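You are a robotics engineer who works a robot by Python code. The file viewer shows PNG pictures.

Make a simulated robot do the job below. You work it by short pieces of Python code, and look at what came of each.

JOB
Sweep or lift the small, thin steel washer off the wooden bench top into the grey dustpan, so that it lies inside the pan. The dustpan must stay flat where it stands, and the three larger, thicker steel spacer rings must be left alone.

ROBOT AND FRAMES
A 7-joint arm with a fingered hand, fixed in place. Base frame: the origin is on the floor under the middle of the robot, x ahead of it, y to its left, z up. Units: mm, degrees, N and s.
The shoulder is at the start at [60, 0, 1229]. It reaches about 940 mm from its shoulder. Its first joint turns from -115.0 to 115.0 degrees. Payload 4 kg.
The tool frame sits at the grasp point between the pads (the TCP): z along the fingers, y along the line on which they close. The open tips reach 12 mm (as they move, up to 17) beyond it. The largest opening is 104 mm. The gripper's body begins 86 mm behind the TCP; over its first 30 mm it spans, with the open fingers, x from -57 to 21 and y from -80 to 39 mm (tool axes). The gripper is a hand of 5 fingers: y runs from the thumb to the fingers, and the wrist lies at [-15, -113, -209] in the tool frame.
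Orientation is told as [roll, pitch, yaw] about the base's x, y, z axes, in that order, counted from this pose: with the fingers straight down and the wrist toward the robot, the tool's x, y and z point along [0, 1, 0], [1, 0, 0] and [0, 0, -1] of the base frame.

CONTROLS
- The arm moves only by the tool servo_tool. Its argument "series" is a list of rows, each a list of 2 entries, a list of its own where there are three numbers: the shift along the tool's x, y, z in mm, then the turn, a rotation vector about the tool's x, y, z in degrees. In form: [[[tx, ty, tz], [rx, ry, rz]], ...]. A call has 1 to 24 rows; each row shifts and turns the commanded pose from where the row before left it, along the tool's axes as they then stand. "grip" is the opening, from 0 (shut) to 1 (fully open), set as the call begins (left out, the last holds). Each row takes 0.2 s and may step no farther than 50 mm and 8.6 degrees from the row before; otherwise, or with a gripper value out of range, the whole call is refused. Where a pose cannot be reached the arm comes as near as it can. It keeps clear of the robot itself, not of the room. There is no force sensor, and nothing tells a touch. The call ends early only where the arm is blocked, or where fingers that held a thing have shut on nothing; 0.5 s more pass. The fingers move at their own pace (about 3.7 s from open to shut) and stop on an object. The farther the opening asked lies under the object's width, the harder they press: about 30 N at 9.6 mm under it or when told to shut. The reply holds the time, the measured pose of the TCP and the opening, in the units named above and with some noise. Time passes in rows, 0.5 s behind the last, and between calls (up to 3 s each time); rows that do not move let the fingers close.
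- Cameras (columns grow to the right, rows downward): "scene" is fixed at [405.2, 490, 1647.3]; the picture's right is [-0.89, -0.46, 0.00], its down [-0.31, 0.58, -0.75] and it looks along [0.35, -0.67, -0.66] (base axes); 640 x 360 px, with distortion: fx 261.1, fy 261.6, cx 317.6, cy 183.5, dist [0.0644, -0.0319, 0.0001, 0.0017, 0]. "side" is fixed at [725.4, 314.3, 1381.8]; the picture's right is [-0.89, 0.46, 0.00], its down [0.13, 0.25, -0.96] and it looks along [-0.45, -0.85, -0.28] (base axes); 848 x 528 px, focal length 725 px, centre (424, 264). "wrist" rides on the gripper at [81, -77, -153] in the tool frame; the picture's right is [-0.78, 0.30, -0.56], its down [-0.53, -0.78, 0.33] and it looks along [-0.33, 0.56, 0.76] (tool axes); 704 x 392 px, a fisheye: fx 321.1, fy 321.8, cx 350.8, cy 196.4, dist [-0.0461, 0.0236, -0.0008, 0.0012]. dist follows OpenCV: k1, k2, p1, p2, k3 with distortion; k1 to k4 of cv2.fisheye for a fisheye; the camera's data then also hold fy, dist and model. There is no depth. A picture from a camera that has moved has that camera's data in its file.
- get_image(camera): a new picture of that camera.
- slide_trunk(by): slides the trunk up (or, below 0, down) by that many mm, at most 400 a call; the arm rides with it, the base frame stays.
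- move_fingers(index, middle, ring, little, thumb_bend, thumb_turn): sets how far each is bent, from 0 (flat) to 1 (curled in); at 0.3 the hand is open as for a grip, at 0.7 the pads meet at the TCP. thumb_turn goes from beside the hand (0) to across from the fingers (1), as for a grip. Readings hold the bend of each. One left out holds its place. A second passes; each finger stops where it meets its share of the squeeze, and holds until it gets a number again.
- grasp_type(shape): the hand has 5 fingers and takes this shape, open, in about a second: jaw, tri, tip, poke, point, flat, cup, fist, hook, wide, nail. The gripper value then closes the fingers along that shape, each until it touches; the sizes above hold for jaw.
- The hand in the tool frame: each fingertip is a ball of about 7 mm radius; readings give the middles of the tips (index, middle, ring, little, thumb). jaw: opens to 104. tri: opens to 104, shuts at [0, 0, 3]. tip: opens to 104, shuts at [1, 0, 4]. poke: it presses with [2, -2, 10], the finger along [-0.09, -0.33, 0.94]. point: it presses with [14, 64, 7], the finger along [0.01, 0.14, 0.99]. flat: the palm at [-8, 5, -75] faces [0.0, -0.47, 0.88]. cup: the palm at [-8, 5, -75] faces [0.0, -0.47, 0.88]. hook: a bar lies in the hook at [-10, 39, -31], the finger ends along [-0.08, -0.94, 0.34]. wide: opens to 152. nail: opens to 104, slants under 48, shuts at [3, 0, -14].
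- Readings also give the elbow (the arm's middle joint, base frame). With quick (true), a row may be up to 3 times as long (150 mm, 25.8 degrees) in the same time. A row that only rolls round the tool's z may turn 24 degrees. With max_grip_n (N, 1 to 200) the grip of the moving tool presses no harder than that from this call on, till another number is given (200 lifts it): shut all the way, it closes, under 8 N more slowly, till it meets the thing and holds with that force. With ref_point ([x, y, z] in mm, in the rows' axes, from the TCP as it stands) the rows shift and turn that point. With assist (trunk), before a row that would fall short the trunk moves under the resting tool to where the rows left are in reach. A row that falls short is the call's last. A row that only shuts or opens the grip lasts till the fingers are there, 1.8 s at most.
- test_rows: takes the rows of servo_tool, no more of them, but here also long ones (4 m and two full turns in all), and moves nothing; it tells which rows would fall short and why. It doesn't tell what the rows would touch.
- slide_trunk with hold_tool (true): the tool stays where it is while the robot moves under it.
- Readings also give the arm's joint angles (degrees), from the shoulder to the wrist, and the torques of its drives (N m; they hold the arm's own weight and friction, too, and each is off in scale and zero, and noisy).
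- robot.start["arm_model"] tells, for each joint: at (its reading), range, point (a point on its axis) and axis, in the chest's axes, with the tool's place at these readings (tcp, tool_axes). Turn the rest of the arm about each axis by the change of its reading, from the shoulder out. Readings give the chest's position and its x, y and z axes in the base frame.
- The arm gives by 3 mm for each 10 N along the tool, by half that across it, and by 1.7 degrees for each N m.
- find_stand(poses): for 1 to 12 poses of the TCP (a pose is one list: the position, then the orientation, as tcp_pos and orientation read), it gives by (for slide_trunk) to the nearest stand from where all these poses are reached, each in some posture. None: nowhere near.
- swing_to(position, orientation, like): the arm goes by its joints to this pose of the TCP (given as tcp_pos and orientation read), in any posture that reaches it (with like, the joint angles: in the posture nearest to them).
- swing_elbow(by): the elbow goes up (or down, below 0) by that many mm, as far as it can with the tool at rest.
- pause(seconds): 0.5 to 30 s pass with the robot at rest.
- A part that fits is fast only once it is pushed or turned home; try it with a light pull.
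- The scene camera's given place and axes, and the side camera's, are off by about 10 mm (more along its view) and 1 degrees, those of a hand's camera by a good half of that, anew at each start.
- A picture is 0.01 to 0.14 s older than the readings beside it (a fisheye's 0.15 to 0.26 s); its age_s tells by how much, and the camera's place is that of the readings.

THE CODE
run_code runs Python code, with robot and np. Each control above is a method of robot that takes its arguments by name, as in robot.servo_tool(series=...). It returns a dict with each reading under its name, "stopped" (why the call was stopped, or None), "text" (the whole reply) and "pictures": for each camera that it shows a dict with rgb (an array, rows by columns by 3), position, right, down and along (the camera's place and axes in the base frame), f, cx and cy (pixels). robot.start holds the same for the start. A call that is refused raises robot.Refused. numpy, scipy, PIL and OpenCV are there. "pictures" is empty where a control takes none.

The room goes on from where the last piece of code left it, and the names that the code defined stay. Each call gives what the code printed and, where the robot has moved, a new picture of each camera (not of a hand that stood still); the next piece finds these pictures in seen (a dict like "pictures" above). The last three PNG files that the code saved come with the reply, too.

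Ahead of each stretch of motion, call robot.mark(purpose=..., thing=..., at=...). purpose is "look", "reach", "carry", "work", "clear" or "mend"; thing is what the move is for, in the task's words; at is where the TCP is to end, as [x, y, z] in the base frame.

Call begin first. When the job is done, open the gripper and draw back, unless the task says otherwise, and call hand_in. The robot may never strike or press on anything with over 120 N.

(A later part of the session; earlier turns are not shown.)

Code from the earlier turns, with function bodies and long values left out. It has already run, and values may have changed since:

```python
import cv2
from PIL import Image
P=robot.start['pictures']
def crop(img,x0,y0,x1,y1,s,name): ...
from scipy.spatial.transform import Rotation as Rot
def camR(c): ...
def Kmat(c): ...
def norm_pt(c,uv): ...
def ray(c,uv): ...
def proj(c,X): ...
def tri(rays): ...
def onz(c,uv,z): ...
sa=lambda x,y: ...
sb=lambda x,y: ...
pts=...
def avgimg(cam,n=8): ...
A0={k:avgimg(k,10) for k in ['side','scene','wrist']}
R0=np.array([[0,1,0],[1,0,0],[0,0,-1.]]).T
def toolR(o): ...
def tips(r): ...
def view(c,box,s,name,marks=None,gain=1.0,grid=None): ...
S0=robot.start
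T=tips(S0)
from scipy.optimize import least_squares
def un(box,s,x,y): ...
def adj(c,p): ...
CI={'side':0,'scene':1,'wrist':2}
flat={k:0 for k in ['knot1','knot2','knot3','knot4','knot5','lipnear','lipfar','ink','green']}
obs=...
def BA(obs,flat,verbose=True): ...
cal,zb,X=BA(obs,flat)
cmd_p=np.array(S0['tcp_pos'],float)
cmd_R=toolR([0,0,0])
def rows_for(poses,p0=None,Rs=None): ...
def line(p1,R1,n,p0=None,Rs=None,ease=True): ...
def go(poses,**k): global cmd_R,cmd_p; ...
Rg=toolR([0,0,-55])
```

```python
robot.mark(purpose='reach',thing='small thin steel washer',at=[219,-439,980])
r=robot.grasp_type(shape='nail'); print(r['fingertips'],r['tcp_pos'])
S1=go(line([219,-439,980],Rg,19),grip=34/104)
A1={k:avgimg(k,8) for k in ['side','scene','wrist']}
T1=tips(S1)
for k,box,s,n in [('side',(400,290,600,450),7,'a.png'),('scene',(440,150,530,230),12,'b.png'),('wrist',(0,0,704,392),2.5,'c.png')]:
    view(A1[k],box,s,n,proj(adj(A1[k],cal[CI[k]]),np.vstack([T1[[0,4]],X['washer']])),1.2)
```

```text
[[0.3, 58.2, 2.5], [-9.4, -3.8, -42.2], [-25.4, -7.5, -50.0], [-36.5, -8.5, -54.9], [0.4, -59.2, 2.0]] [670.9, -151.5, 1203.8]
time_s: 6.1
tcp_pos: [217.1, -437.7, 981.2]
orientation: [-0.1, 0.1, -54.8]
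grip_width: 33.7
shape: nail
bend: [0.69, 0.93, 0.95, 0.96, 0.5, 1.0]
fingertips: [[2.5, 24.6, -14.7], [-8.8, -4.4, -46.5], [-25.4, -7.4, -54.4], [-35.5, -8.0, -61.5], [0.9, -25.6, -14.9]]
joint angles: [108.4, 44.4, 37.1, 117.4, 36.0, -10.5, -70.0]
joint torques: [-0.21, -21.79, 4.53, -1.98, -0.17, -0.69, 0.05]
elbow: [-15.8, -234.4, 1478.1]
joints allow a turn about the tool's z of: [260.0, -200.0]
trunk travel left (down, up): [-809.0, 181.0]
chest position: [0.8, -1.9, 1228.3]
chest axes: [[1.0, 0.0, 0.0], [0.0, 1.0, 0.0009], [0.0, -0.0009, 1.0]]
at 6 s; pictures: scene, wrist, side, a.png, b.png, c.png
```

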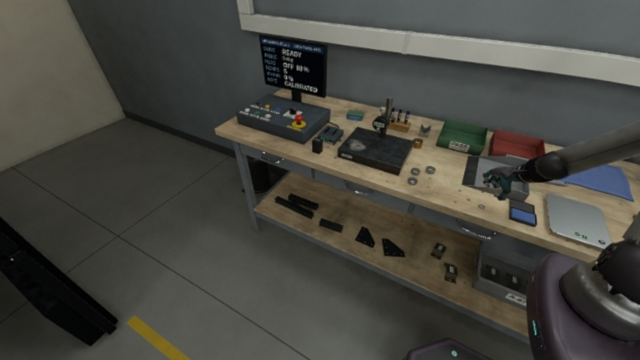

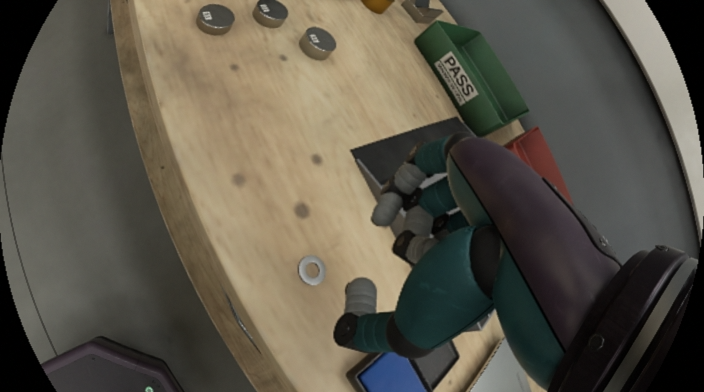

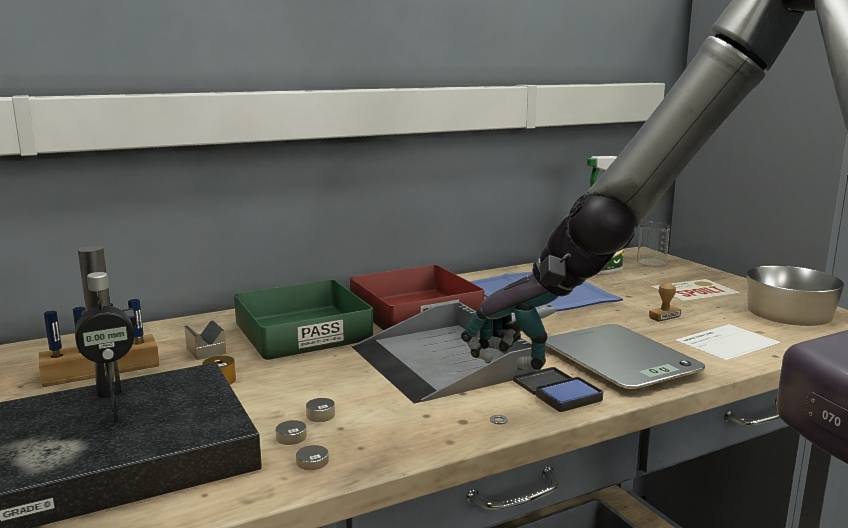

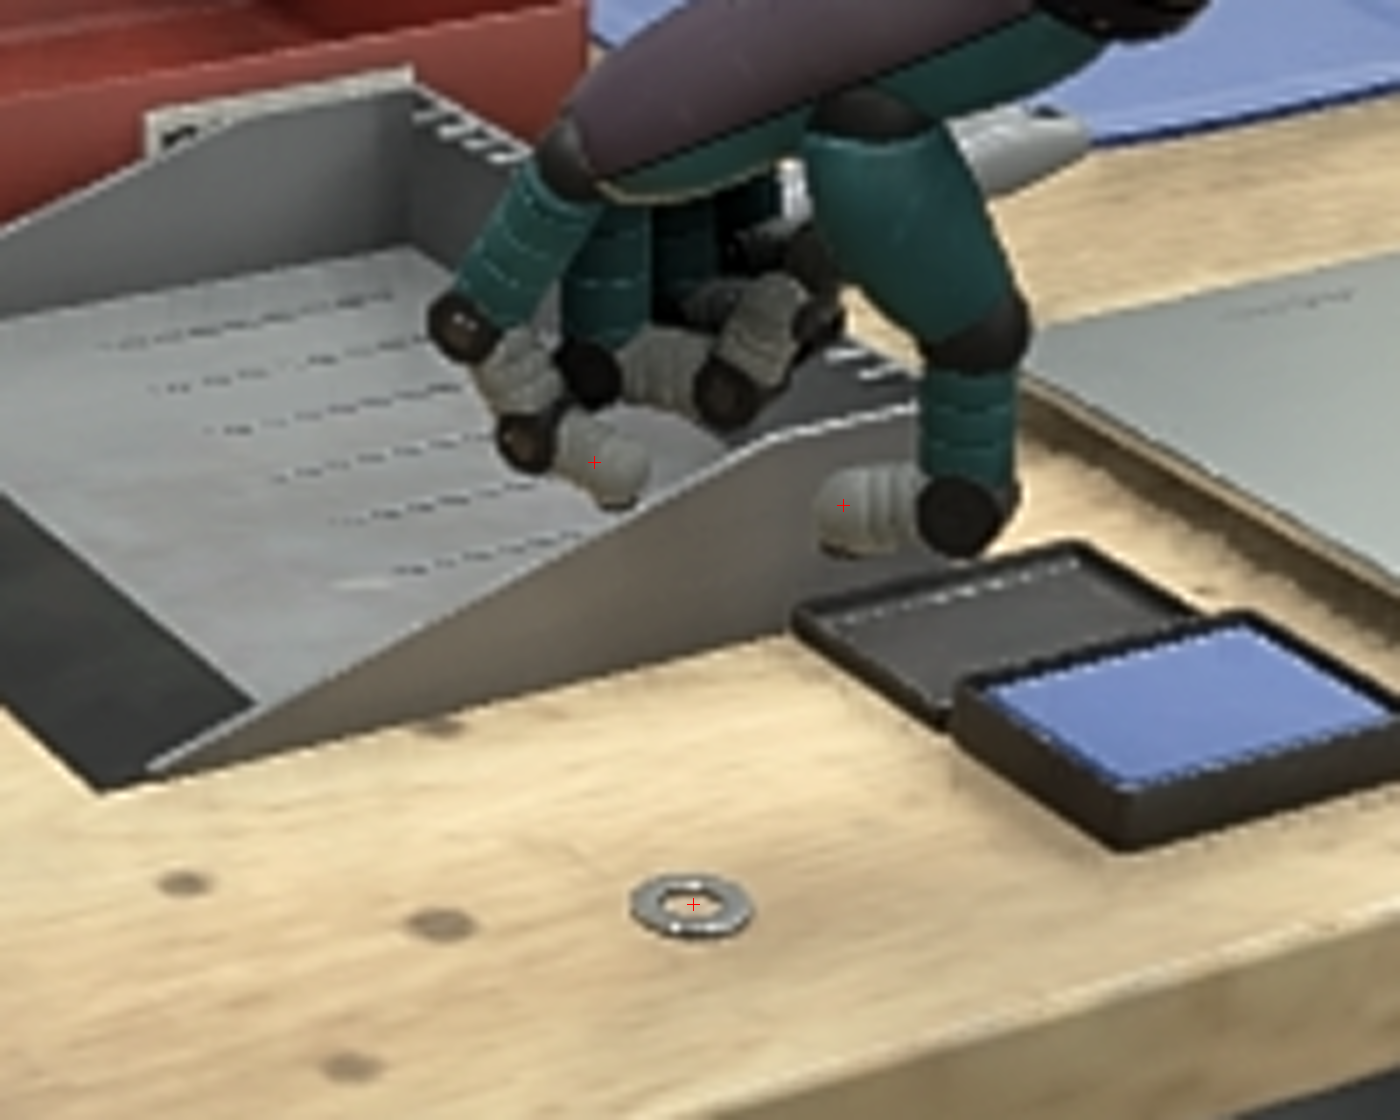

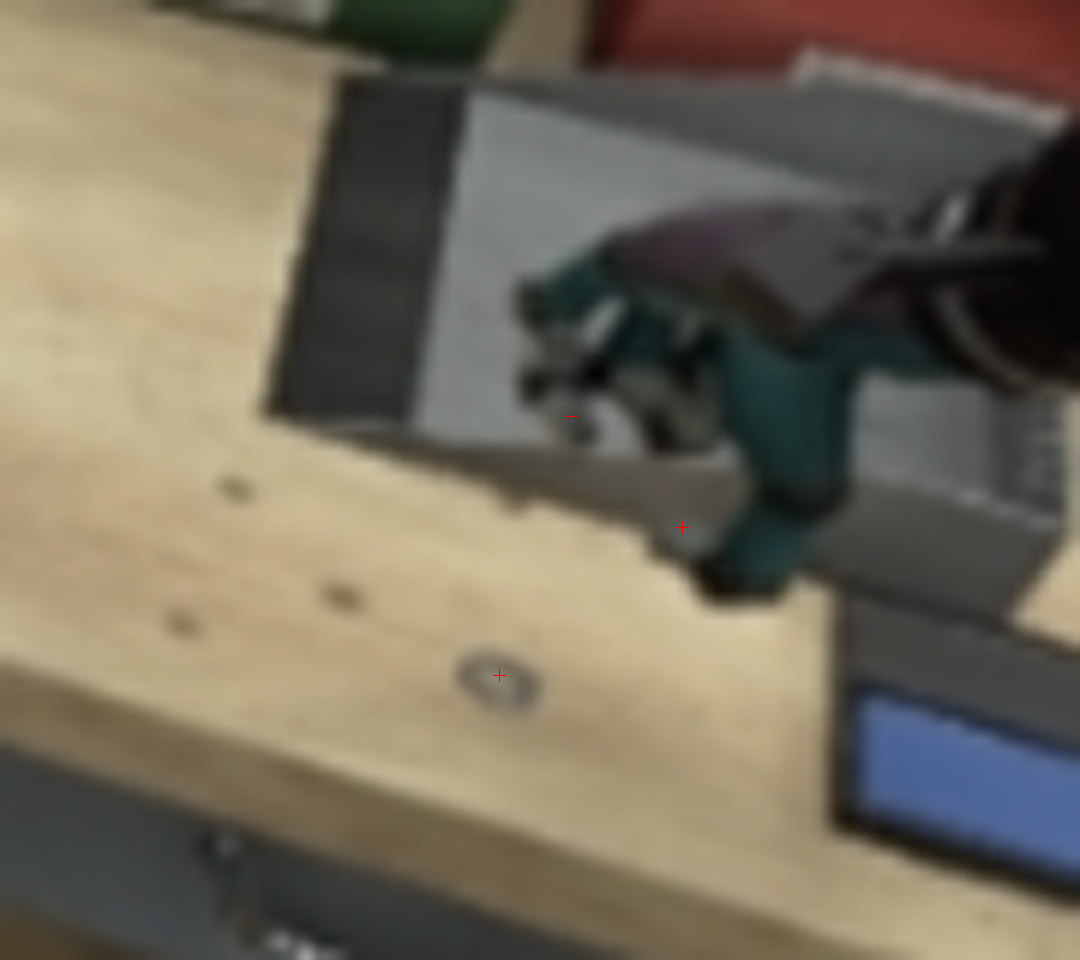

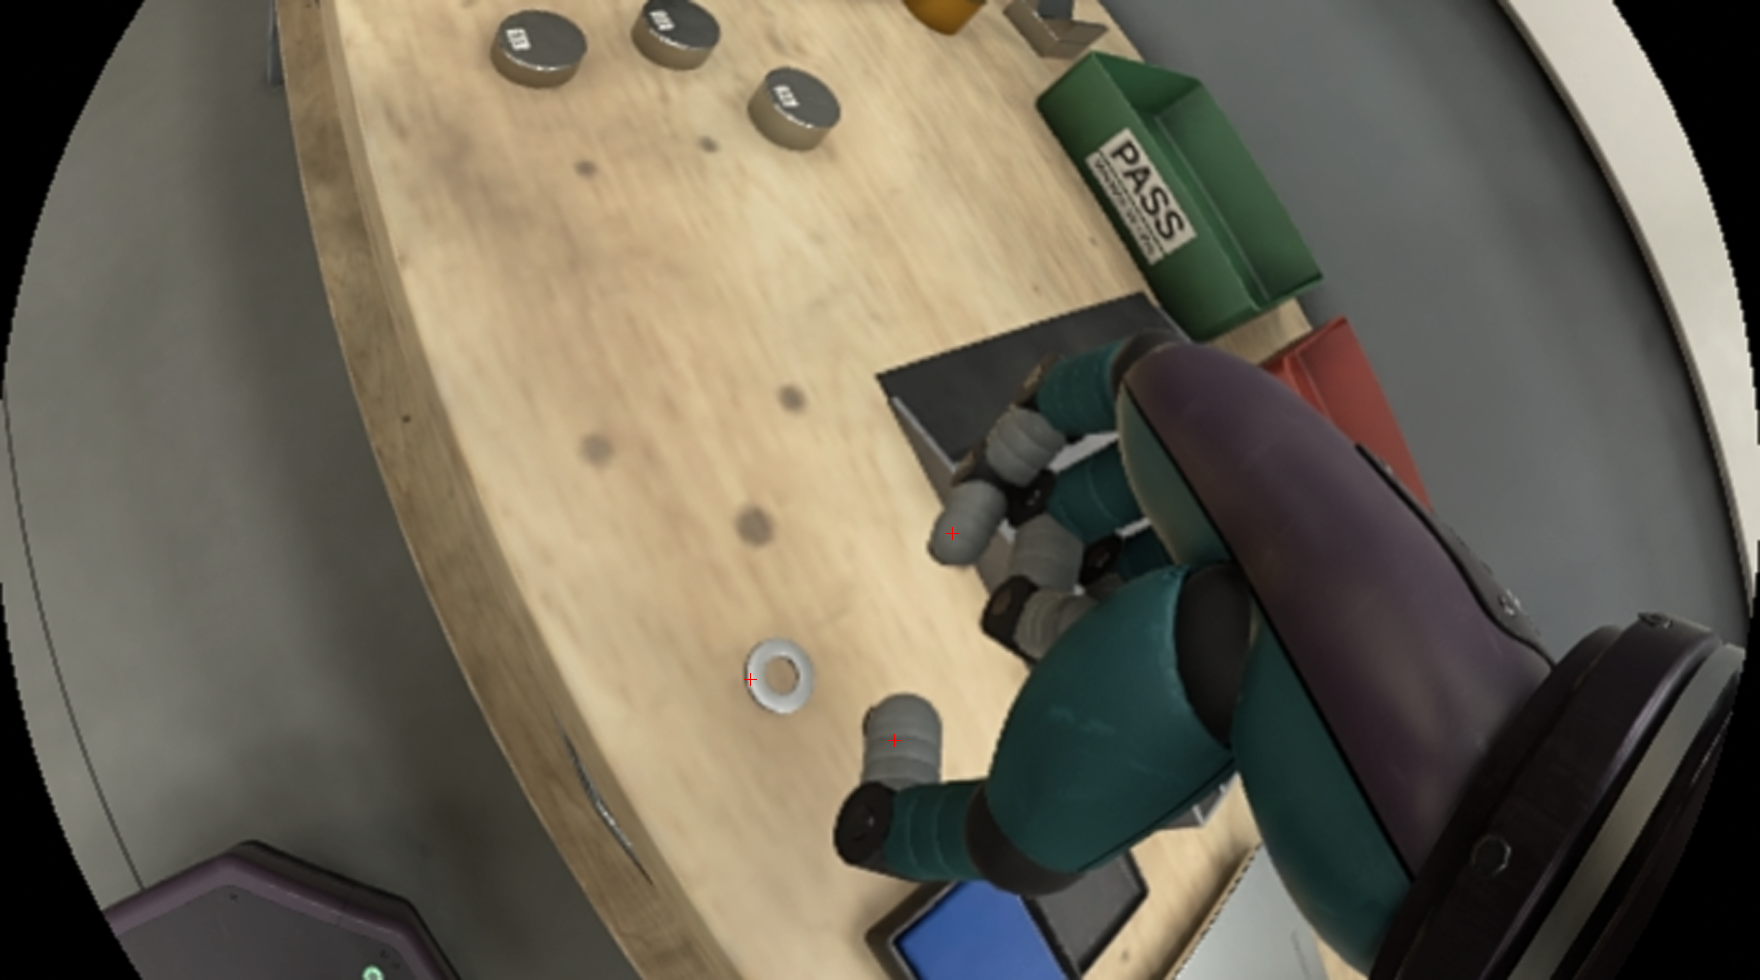

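```python
W1=A1['wrist']
w1={'washer':(779,676),'knot1':(755,526),'knot2':(792,399),'knot3':(596,450),'knot4':(708,145),'knot5':(586,168),'lipnear':(876,375),'lipfar':(1143,292),'green':(1037,103),'ring1':(801,97),'ring3':(541,40)}
obs1=obs+[('wrist',W1,k,un((0,0),2.5,*v),0.8 if k not in('green','ring1','ring3') else 2) for k,v in w1.items()]
obs1+=[('wrist',W1,T1[0],un((0,0),2.5,958,535),2),('wrist',W1,T1[4],un((0,0),2.5,905,732),2),
('side',P['side'],T1[0],un((400,290),7,610,468),1),('side',P['side'],T1[4],un((400,290),7,853,508),1),
('scene',P['scene'],T1[0],un((440,150),12,573,420),1),('scene',P['scene'],T1[4],un((440,150),12,680,535),1)]
cal,zb,X=BA(obs1,flat)
view(W1,(270,180,430,360),7,'a.png',proj(adj(W1,cal[2]),np.vstack([T1[[0,4]],X['washer']])),1.3)
view(A1['side'],(460,330,560,380),16,'b.png',proj(adj(P['side'],cal[0]),T1[[0,4]]),1.8)
```

```text
cams [[ 0.57 -3.3   0.98  0.41 -0.43  0.11]
 [-6.35 -1.2  12.24  0.29 -1.1  -0.65]
 [-1.41 -0.87  4.35 -0.1  -0.26  0.38]] bench 899.8 1.5 cost 15.462633968294778
backtopfar [  77.8 -800.7  944.8] [3.9 8.  3.9]
backtopnear [  84.9 -545.7  948.8] [3.1 5.  3.1]
floorfar [  79.8 -798.   900. ] [4.  8.2 4.3]
green [ 446.1 -812.3  899.8] [2.1 4.7 1.6]
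ink [ 124.6 -429.3  899.9] [1.7 2.3 1.5]
knot1 [ 262.6 -468.3  899.7] [0.8 1.5 1.5]
knot2 [ 299.5 -507.   899.8] [0.9 1.8 1.5]
knot3 [ 305.5 -428.   899.8] [0.8 1.4 1.5]
knot4 [ 419.7 -529.4  899.8] [1.2 2.  1.5]
knot5 [ 414.9 -469.1  899.9] [1.1 1.8 1.5]
lipfar [ 296.5 -792.8  899.8] [1.7 4.1 1.6]
lipnear [ 297.3 -550.2  899.9] [1.  2.  1.5]
ring1 [ 430.6 -576.2  918.3] [1.4 3.4 2.2]
ring2 [ 487.  -532.6  917.7] [1.9 6.7 4. ]
ring3 [ 480.4 -466.7  912.6] [1.2 2.7 2. ]
washer [ 216.  -449.   901.8] [0.9 1.5 1.5]
at 6 s; pictures: a.png, b.png
```

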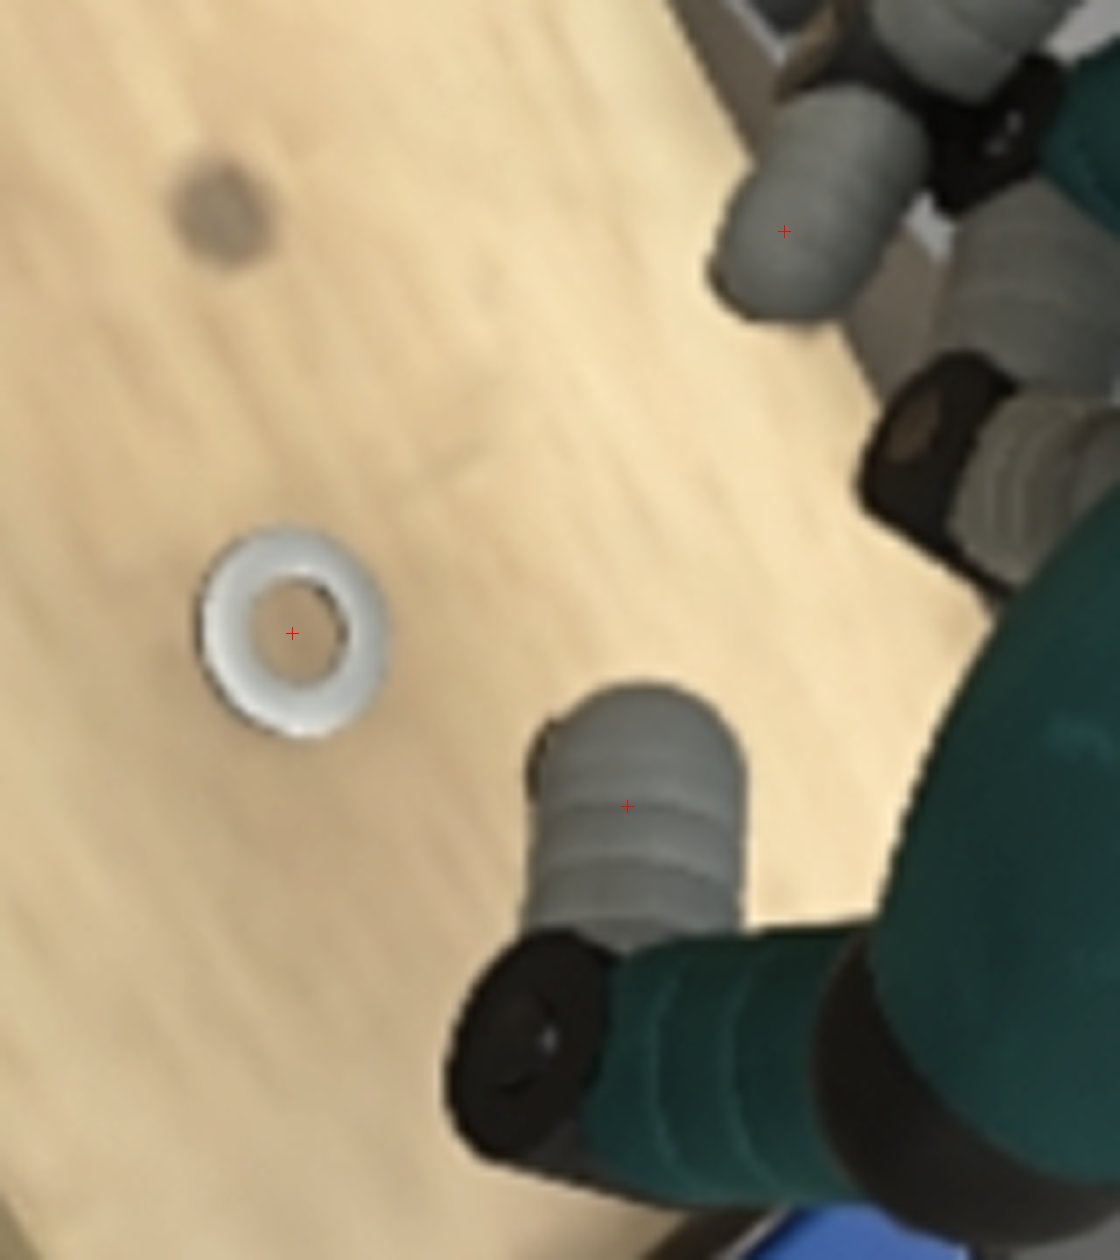

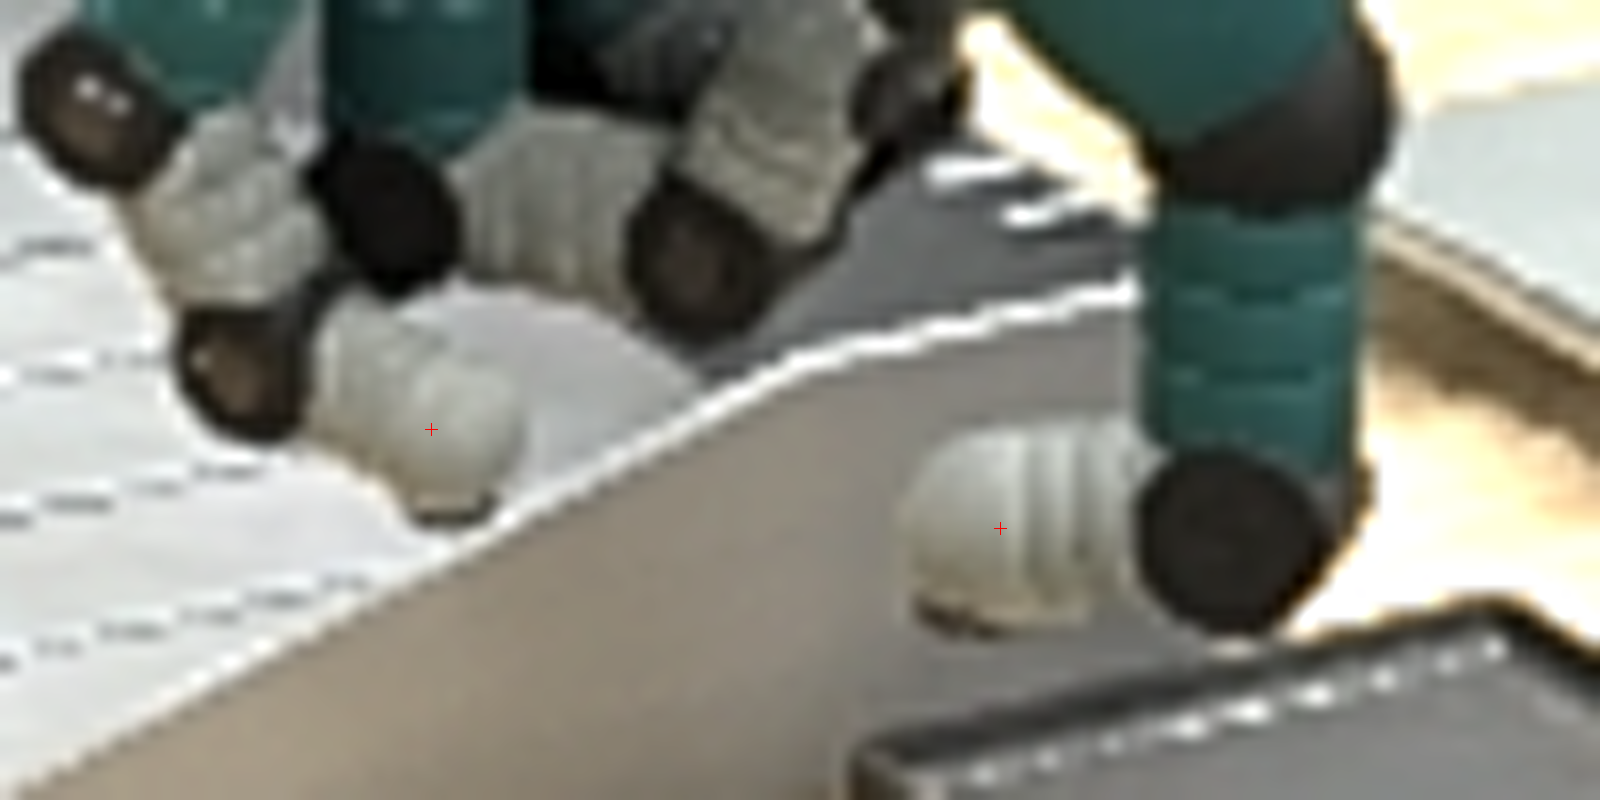

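```python
off=np.array(S1['tcp_pos'])-cmd_p
tgt=np.r_[X['washer'][:2],902]-Rg@np.array([2,-0.5,0])
print(off,tgt, W1['position'], seen['wrist']['position'])
robot.mark(purpose='reach',thing='small thin steel washer',at=tgt.round(1).tolist())
S2=go(line(tgt-off*0.7,Rg,7))
A2={k:avgimg(k,8) for k in ['side','scene','wrist']}
T2=tips(S2); print(T2[[0,4]],T2[[0,4]].mean(0))
for k,box,s,n in [('side',(450,370,570,450),12,'a.png'),('wrist',(290,170,450,350),7,'b.png'),('wrist',(0,0,704,392),2.5,'c.png')]:
    view(A2[k],box,s,n,proj(adj(A2[k],cal[CI[k]]),np.vstack([T2[[0,4]],X['washer']])),1.3)
```

```text
[-1.9  1.3  1.2] [ 214.61348333 -450.53158618  902.        ] [ 239.5 -327.9 1132.3] [ 239.5 -327.9 1132.3]
time_s: 8.1
tcp_pos: [214.1, -450.4, 902.0]
orientation: [-0.1, 0.1, -54.7]
grip_width: 33.7
shape: nail
bend: [0.69, 0.93, 0.95, 0.96, 0.5, 1.0]
fingertips: [[2.5, 24.6, -14.7], [-8.8, -4.4, -46.5], [-25.4, -7.4, -54.4], [-35.5, -8.0, -61.5], [0.9, -25.6, -14.9]]
joint angles: [107.0, 58.8, 33.8, 112.0, 18.2, -17.2, -59.8]
joint torques: [-1.31, -22.16, 5.73, -0.95, -0.31, -0.85, 0.1]
elbow: [-28.6, -284.9, 1408.9]
joints allow a turn about the tool's z of: [270.0, -10.0]
trunk travel left (down, up): [-809.0, 181.0]
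chest position: [1.1, -1.9, 1228.5]
chest axes: [[1.0, 0.0, 0.0001], [0.0, 1.0, 0.0011], [-0.0001, -0.0011, 1.0]]
[[ 230.39137715 -469.03841942  916.65265683]
 [ 200.07763985 -428.99303274  916.94306423]] [ 215.2345085  -449.01572608  916.79786053]
at 8 s; pictures: scene, wrist, side, a.png, b.png, c.png
```

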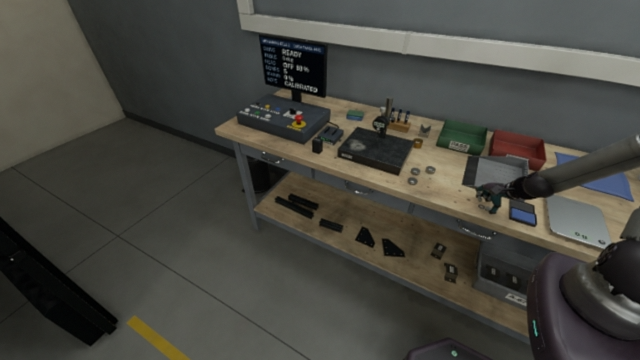

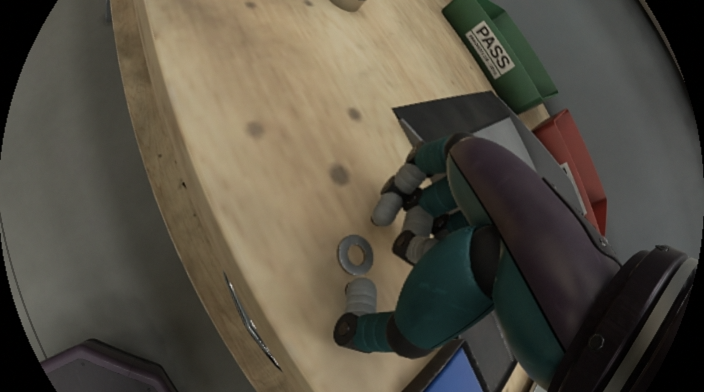

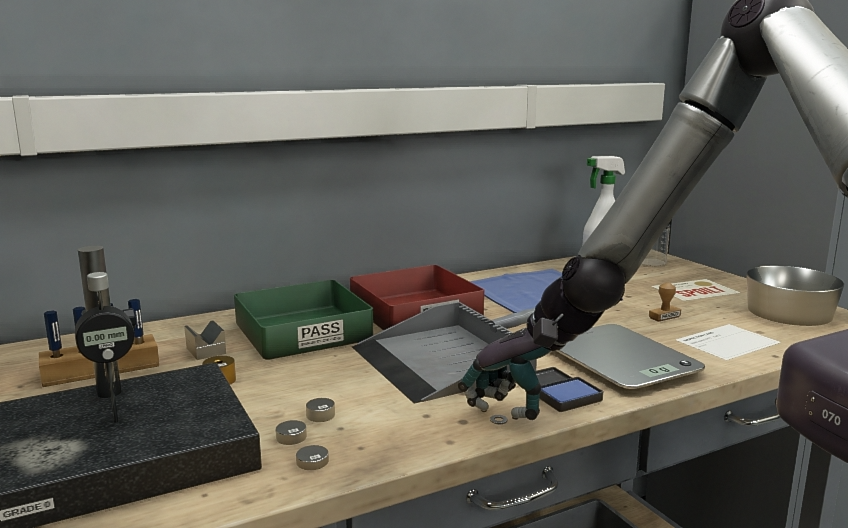

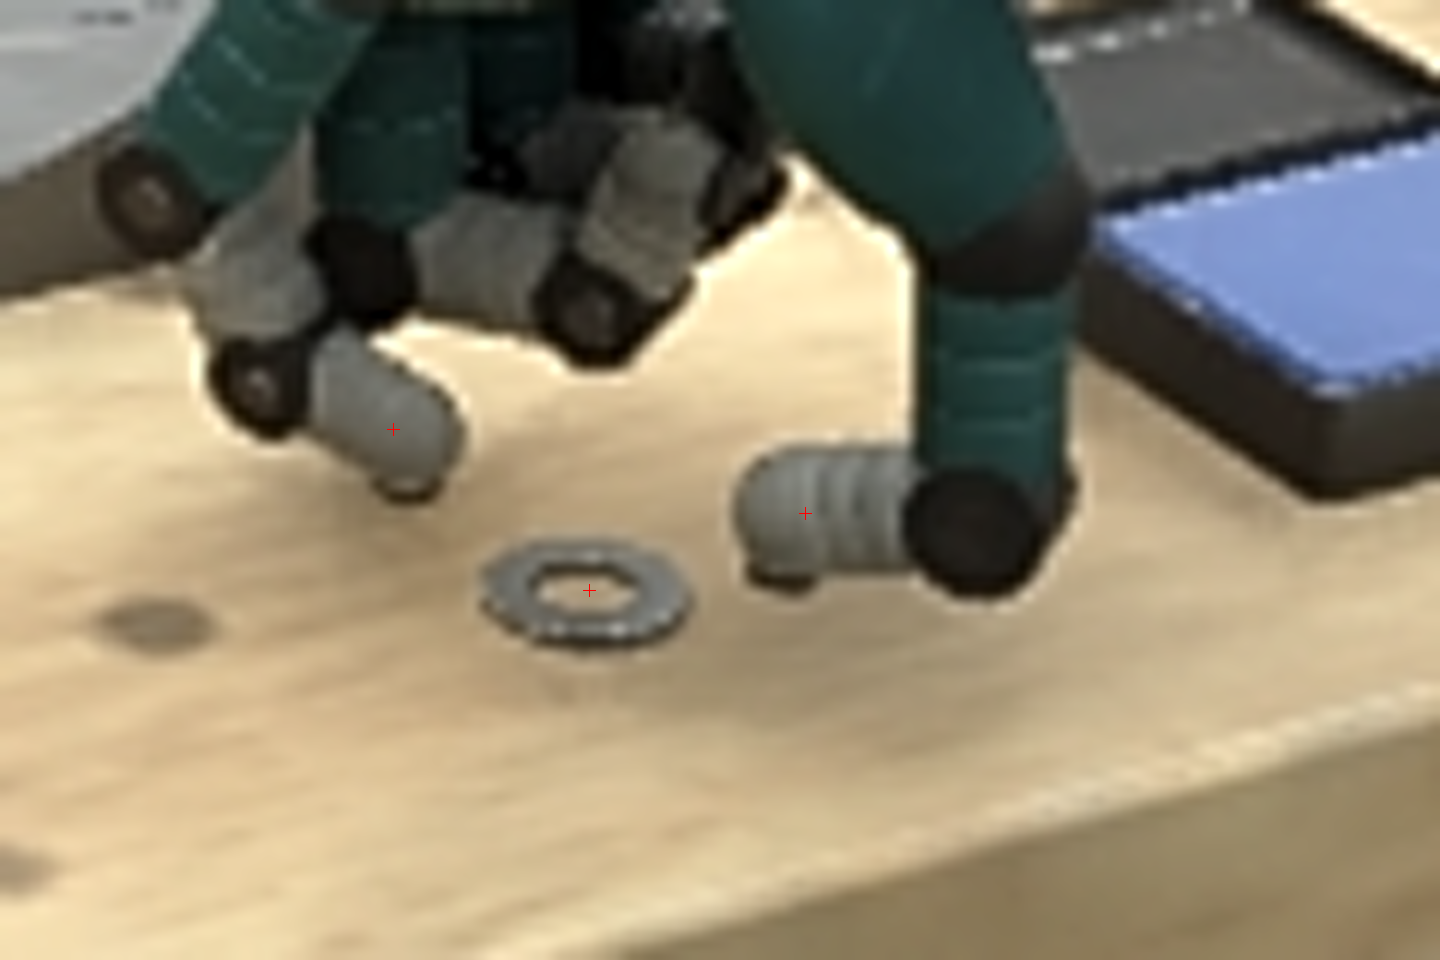

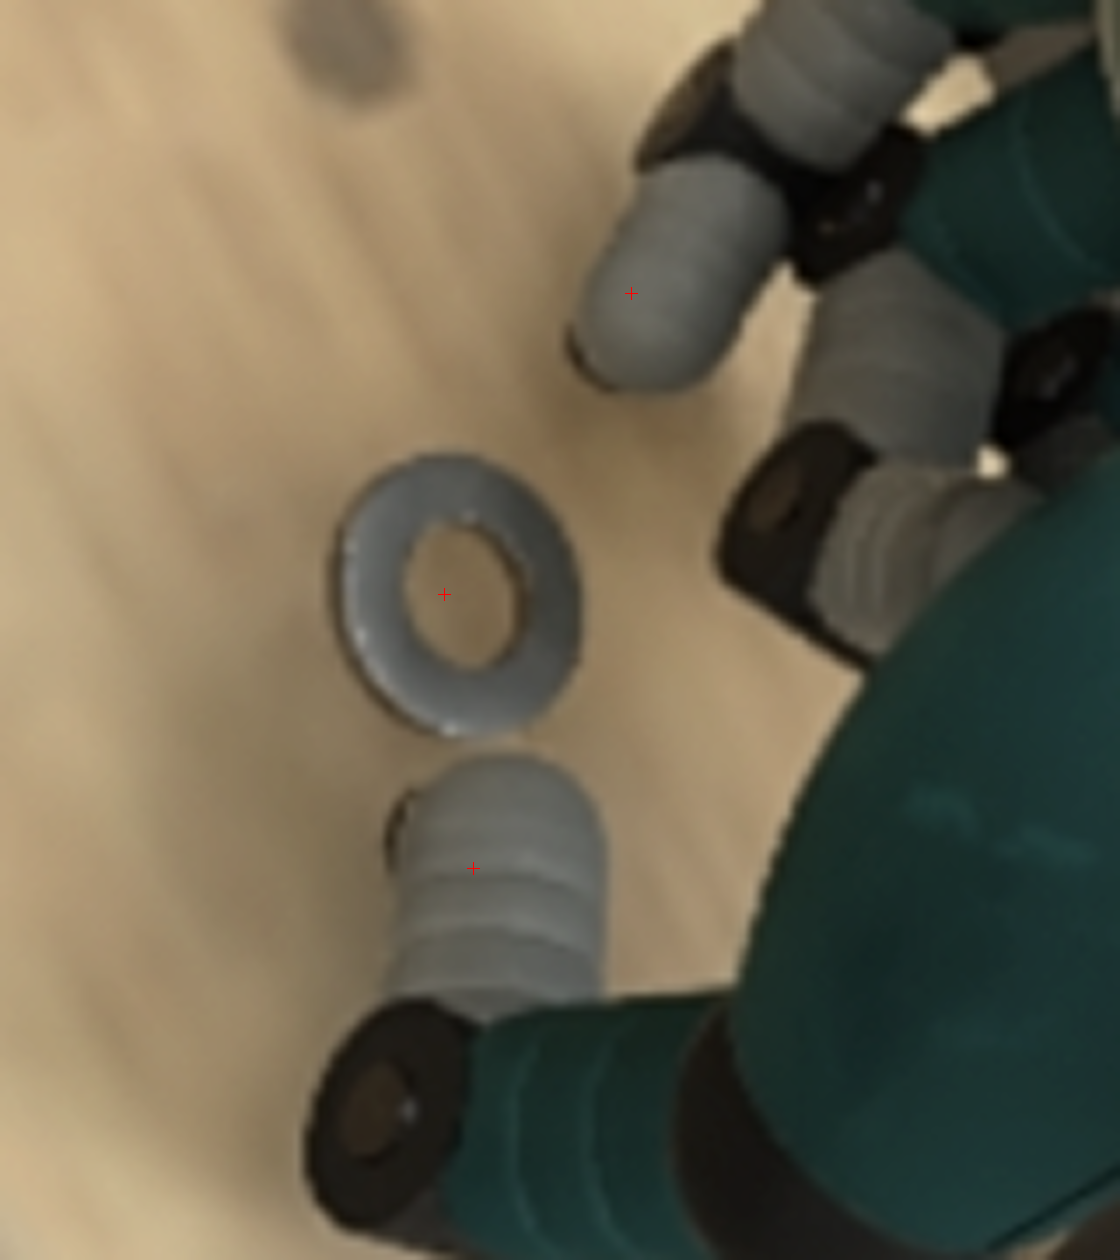

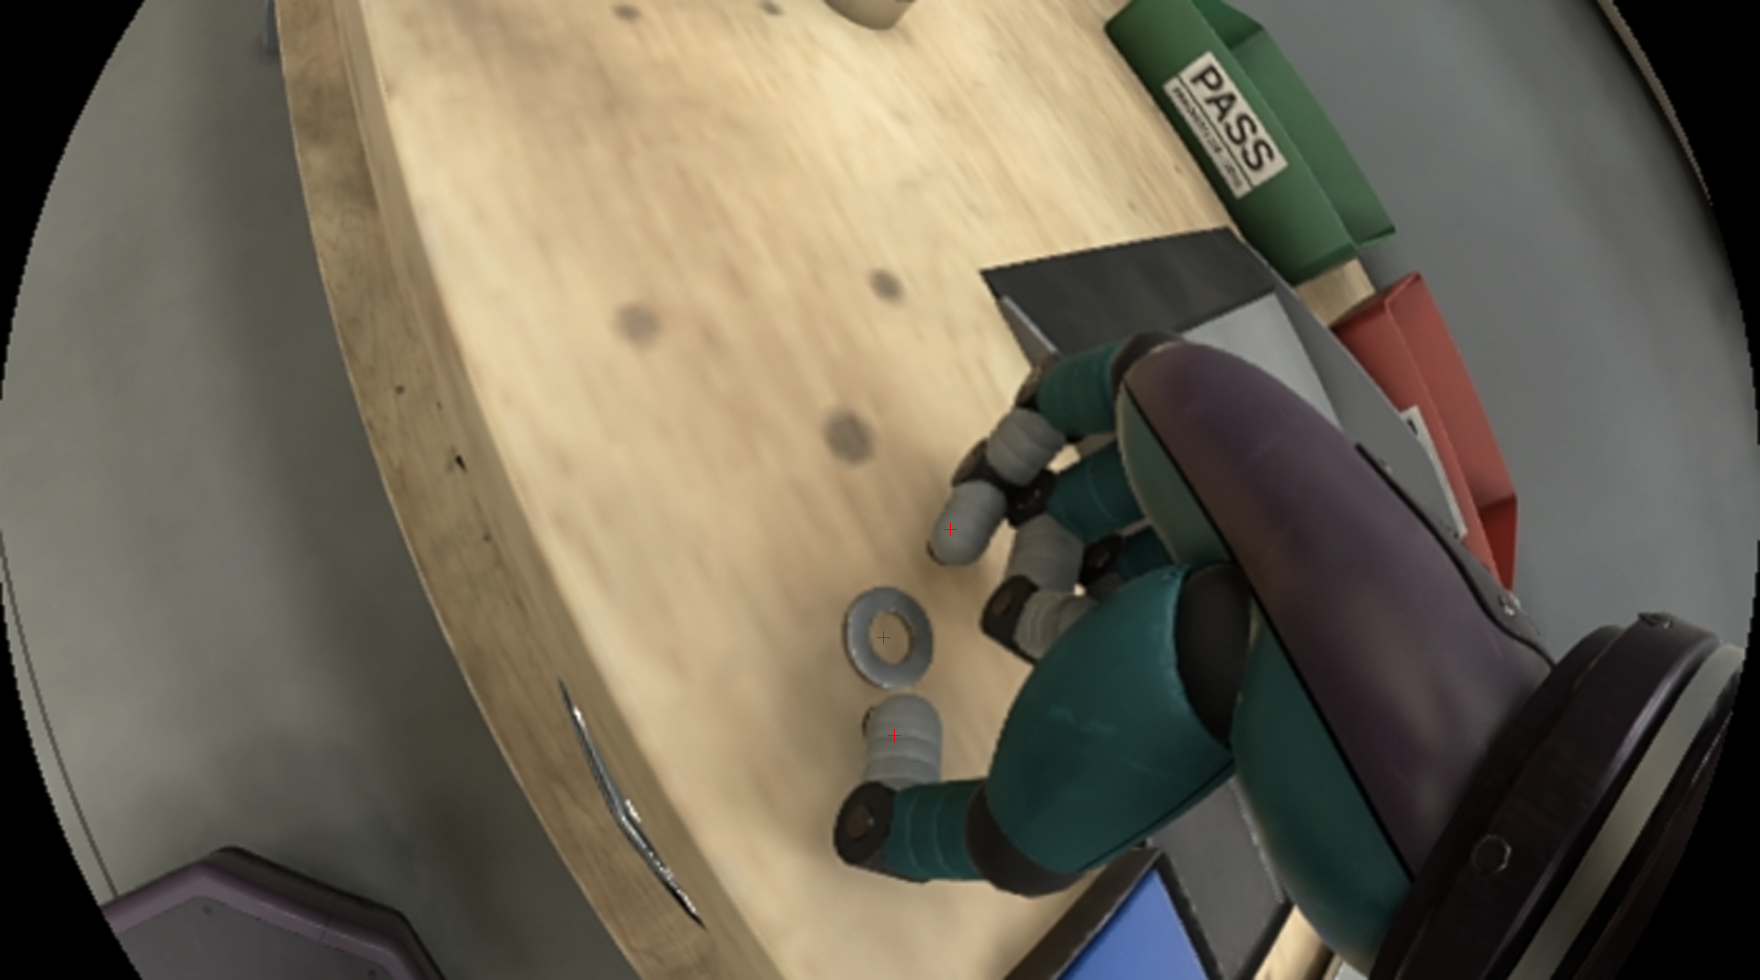

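```python
def cam_in_tool(c,S):
    R=toolR(S['orientation']); return R.T@(c['position']-np.array(S['tcp_pos'])), R.T@camR(c)
L=[cam_in_tool(P['wrist'],S0),cam_in_tool(W1,S1),cam_in_tool(A2['wrist'],S2)]
for p,R in L: print(p.round(2),np.degrees(Rot.from_matrix(L[0][1].T@R).as_rotvec()).round(2))
pc=np.mean([l[0] for l in L],0); Rc=Rot.from_matrix([l[1] for l in L]).mean().as_matrix()
def wcam(p,R):
    c={k:v for k,v in P['wrist'].items() if k!='rgb'}; c['position']=p+R@pc; c['right'],c['down'],c['along']=(R@Rc).T; return c
SS=[S0,S1,S2]
O=[] # cam, view, point(name or tip idx), uv, sigma
for k,(a,b) in pts.items():
    if not k.startswith('ring'): O+=[('side',0,k,sa(*a),.5),('scene',0,k,sb(*b),.5)]
O+=[('wrist',1,k,un((0,0),2.5,*v),.7) for k,v in w1.items() if k not in('green','ring1','ring3')]
w2={'washer':(889,637),'knot1':(849,437),'knot2':(886,286),'knot3':(638,324),'knot4':(771,8),'knot5':(627,12),'lipnear':(979,271),'lipfar':(1229,227)}
O+=[('wrist',2,k,un((0,0),2.5,*v),.7) for k,v in w2.items()]
O+=[('side',0,0,un((10,220),5,303,772),2),('side',0,4,un((10,220),5,1258,572),2),('scene',0,0,un((310,90),12,225,628),1),('scene',0,4,un((310,90),12,655,740),1)]
for i,uv in [(0,(380,190)),(1,(450,243)),(2,(535,283)),(4,(178,900))]: O.append(('wrist',0,i,un((280,130),4,*uv),1.5))
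O+=[('wrist',2,0,un((290,170),7,655,312),1),('wrist',2,4,un((290,170),7,503,860),1),
('side',1,0,un((460,330),16,445,432),.6),('side',1,4,un((460,330),16,995,520),.6),
('side',2,0,un((450,370),12,405,430),.5),('side',2,4,un((450,370),12,800,510),.5),
('scene',1,0,un((440,150),12,573,420),1),('scene',1,4,un((440,150),12,680,535),1)]
def BA2(O,SS):
    names=sorted({o[2] for o in O if isinstance(o[2],str)}); n=len(SS)
    def pose(v,j):
        d=v[19+6*j:25+6*j]; return np.array(SS[j]['tcp_pos'])+d[:3],toolR(SS[j]['orientation'])@Rot.from_rotvec(np.radians(d[3:])).as_matrix()
    def res(v):
        Xs=dict(zip(names,v[19+6*n:].reshape(-1,3))); r=[]
        ps=[pose(v,j) for j in range(n)]
        cams={('wrist',j):adj(wcam(*ps[j]),v[12:18]) for j in range(n)}
        for cn in('side','scene'):
            c=adj(P[cn],v[6*CI[cn]:6*CI[cn]+6])
            for j in range(n): cams[cn,j]=c
        for cn,j,pt,uv,s in O:
            x=Xs[pt] if isinstance(pt,str) else ps[j][0]+ps[j][1]@np.array(SS[j]['fingertips'][pt])
            r+=list((proj(cams[cn,j],x)[0]-uv)/s)
        r+=[(Xs[k][2]-v[18]-h)/.3 for k,h in flat.items() if k in Xs]
        r+=list(v[:18]/np.array([7,7,12,.7,.7,.7]*2+[4,4,6,.4,.4,.4]))+list(v[19:19+6*n]/np.array([.5,.5,.5,.15,.15,.15]*n))
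        return np.array(r)
    s=least_squares(res,np.r_[cal.ravel(),zb,np.zeros(6*n),np.ravel([X[k] for k in names])])
    Xs=dict(zip(names,s.x[19+6*n:].reshape(-1,3)))
    print(s.x[:18].reshape(3,6).round(2),s.x[18],s.cost,s.x[19:19+6*n].reshape(-1,6).round(2))
    for i,o in enumerate(O):
        e=s.fun[2*i:2*i+2]
        if np.abs(e).max()>1.5: print('res',o[:3],(e*o[4]).round(1))
    return s.x[:18].reshape(3,6),s.x[18],Xs,[pose(s.x,j) for j in range(n)]
cal2,zb2,X2,ps=BA2(O,SS)
print({k:v.round(1) for k,v in X2.items()})
print('washer in tool',ps[2][1].T@(X2['washer']-ps[2][0]))
c=adj(wcam(*ps[2]),cal2[2])
E=[onz(c,un((290,170),7,*q),zb2+2.5) for q in[(445,452),(470,740),(342,585),(583,605)]]
print(np.linalg.norm(E[0]-E[1]),np.linalg.norm(E[2]-E[3]))
```

```text
[  82.64  -78.32 -151.66] [0. 0. 0.]
[  81.33  -77.07 -151.11] [ 0.04  0.05 -0.15]
[  80.24  -76.94 -151.91] [-0.09 -0.03  0.04]
[[ 2.27 -1.7  -0.79  0.5  -0.54  0.16]
 [-6.27 -0.11 11.39  0.28 -1.15 -0.76]
 [-2.56 -0.92  3.17  0.03 -0.18  0.36]] 900.0550614899188 18.615546630024706 [[ 0.05  0.01  0.02  0.02 -0.   -0.  ]
 [-0.11 -0.25 -0.05  0.02  0.   -0.  ]
 [ 0.03  0.23  0.04 -0.    0.04  0.04]]
res ('wrist', 2, 4) [-0.3  1.6]
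{'backtopfar': array([  79.3, -799.3,  945.7]), 'backtopnear': array([  85.7, -545.2,  949.3]), 'floorfar': array([  81.3, -796.9,  901. ]), 'green': array([ 446.9, -813.3,  900. ]), 'ink': array([ 125. , -429. ,  900.1]), 'knot1': array([ 263.2, -467.3,  900. ]), 'knot2': array([ 300.2, -506.2,  900. ]), 'knot3': array([ 306.1, -427.2,  900.1]), 'knot4': array([ 420.5, -528.8,  900. ]), 'knot5': array([ 415.8, -468.2,  900.1]), 'lipfar': array([ 297.5, -793.5,  900.1]), 'lipnear': array([ 298.2, -549.3,  900.1]), 'washer': array([ 216.7, -448.1,  902. ])}
washer in tool [ 3.28099413 -0.22805072 -0.00765097]
24.05901608242979 23.871913838277816
at 8 s; pictures: none, as the robot has not moved
```

```python
d=Rg@np.array([1.2,0.2,9.2])
robot.mark(purpose='reach',thing='small thin steel washer',at=(np.array(S2['tcp_pos'])+d).round(1).tolist())
S3=go(line(cmd_p+d,Rg,3))
A3={k:avgimg(k,6) for k in ['side','wrist']}
view(A3['side'],(450,370,570,450),12,'a.png',gain=1.3); view(A3['wrist'],(290,170,450,350),7,'b.png',gain=1.3)
```

```text
time_s: 9.0
tcp_pos: [214.6, -450.0, 894.0]
orientation: [-0.1, 0.1, -54.8]
grip_width: 33.7
shape: nail
bend: [0.69, 0.93, 0.95, 0.96, 0.5, 1.0]
fingertips: [[2.5, 24.6, -14.7], [-8.8, -4.4, -46.5], [-25.4, -7.4, -54.4], [-35.5, -8.0, -61.5], [0.9, -25.6, -14.9]]
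joint angles: [106.9, 60.4, 33.7, 111.6, 17.4, -18.2, -59.7]
joint torques: [-0.55, -22.21, 5.17, -1.04, -0.32, -0.81, 0.01]
elbow: [-27.3, -288.5, 1404.2]
joints allow a turn about the tool's z of: [270.0, -20.0]
trunk travel left (down, up): [-809.0, 181.0]
chest position: [1.1, -1.9, 1228.5]
chest axes: [[1.0, 0.0, 0.0001], [0.0, 1.0, 0.0011], [-0.0001, -0.0011, 1.0]]
at 9 s; pictures: scene, wrist, side, a.png, b.png
```

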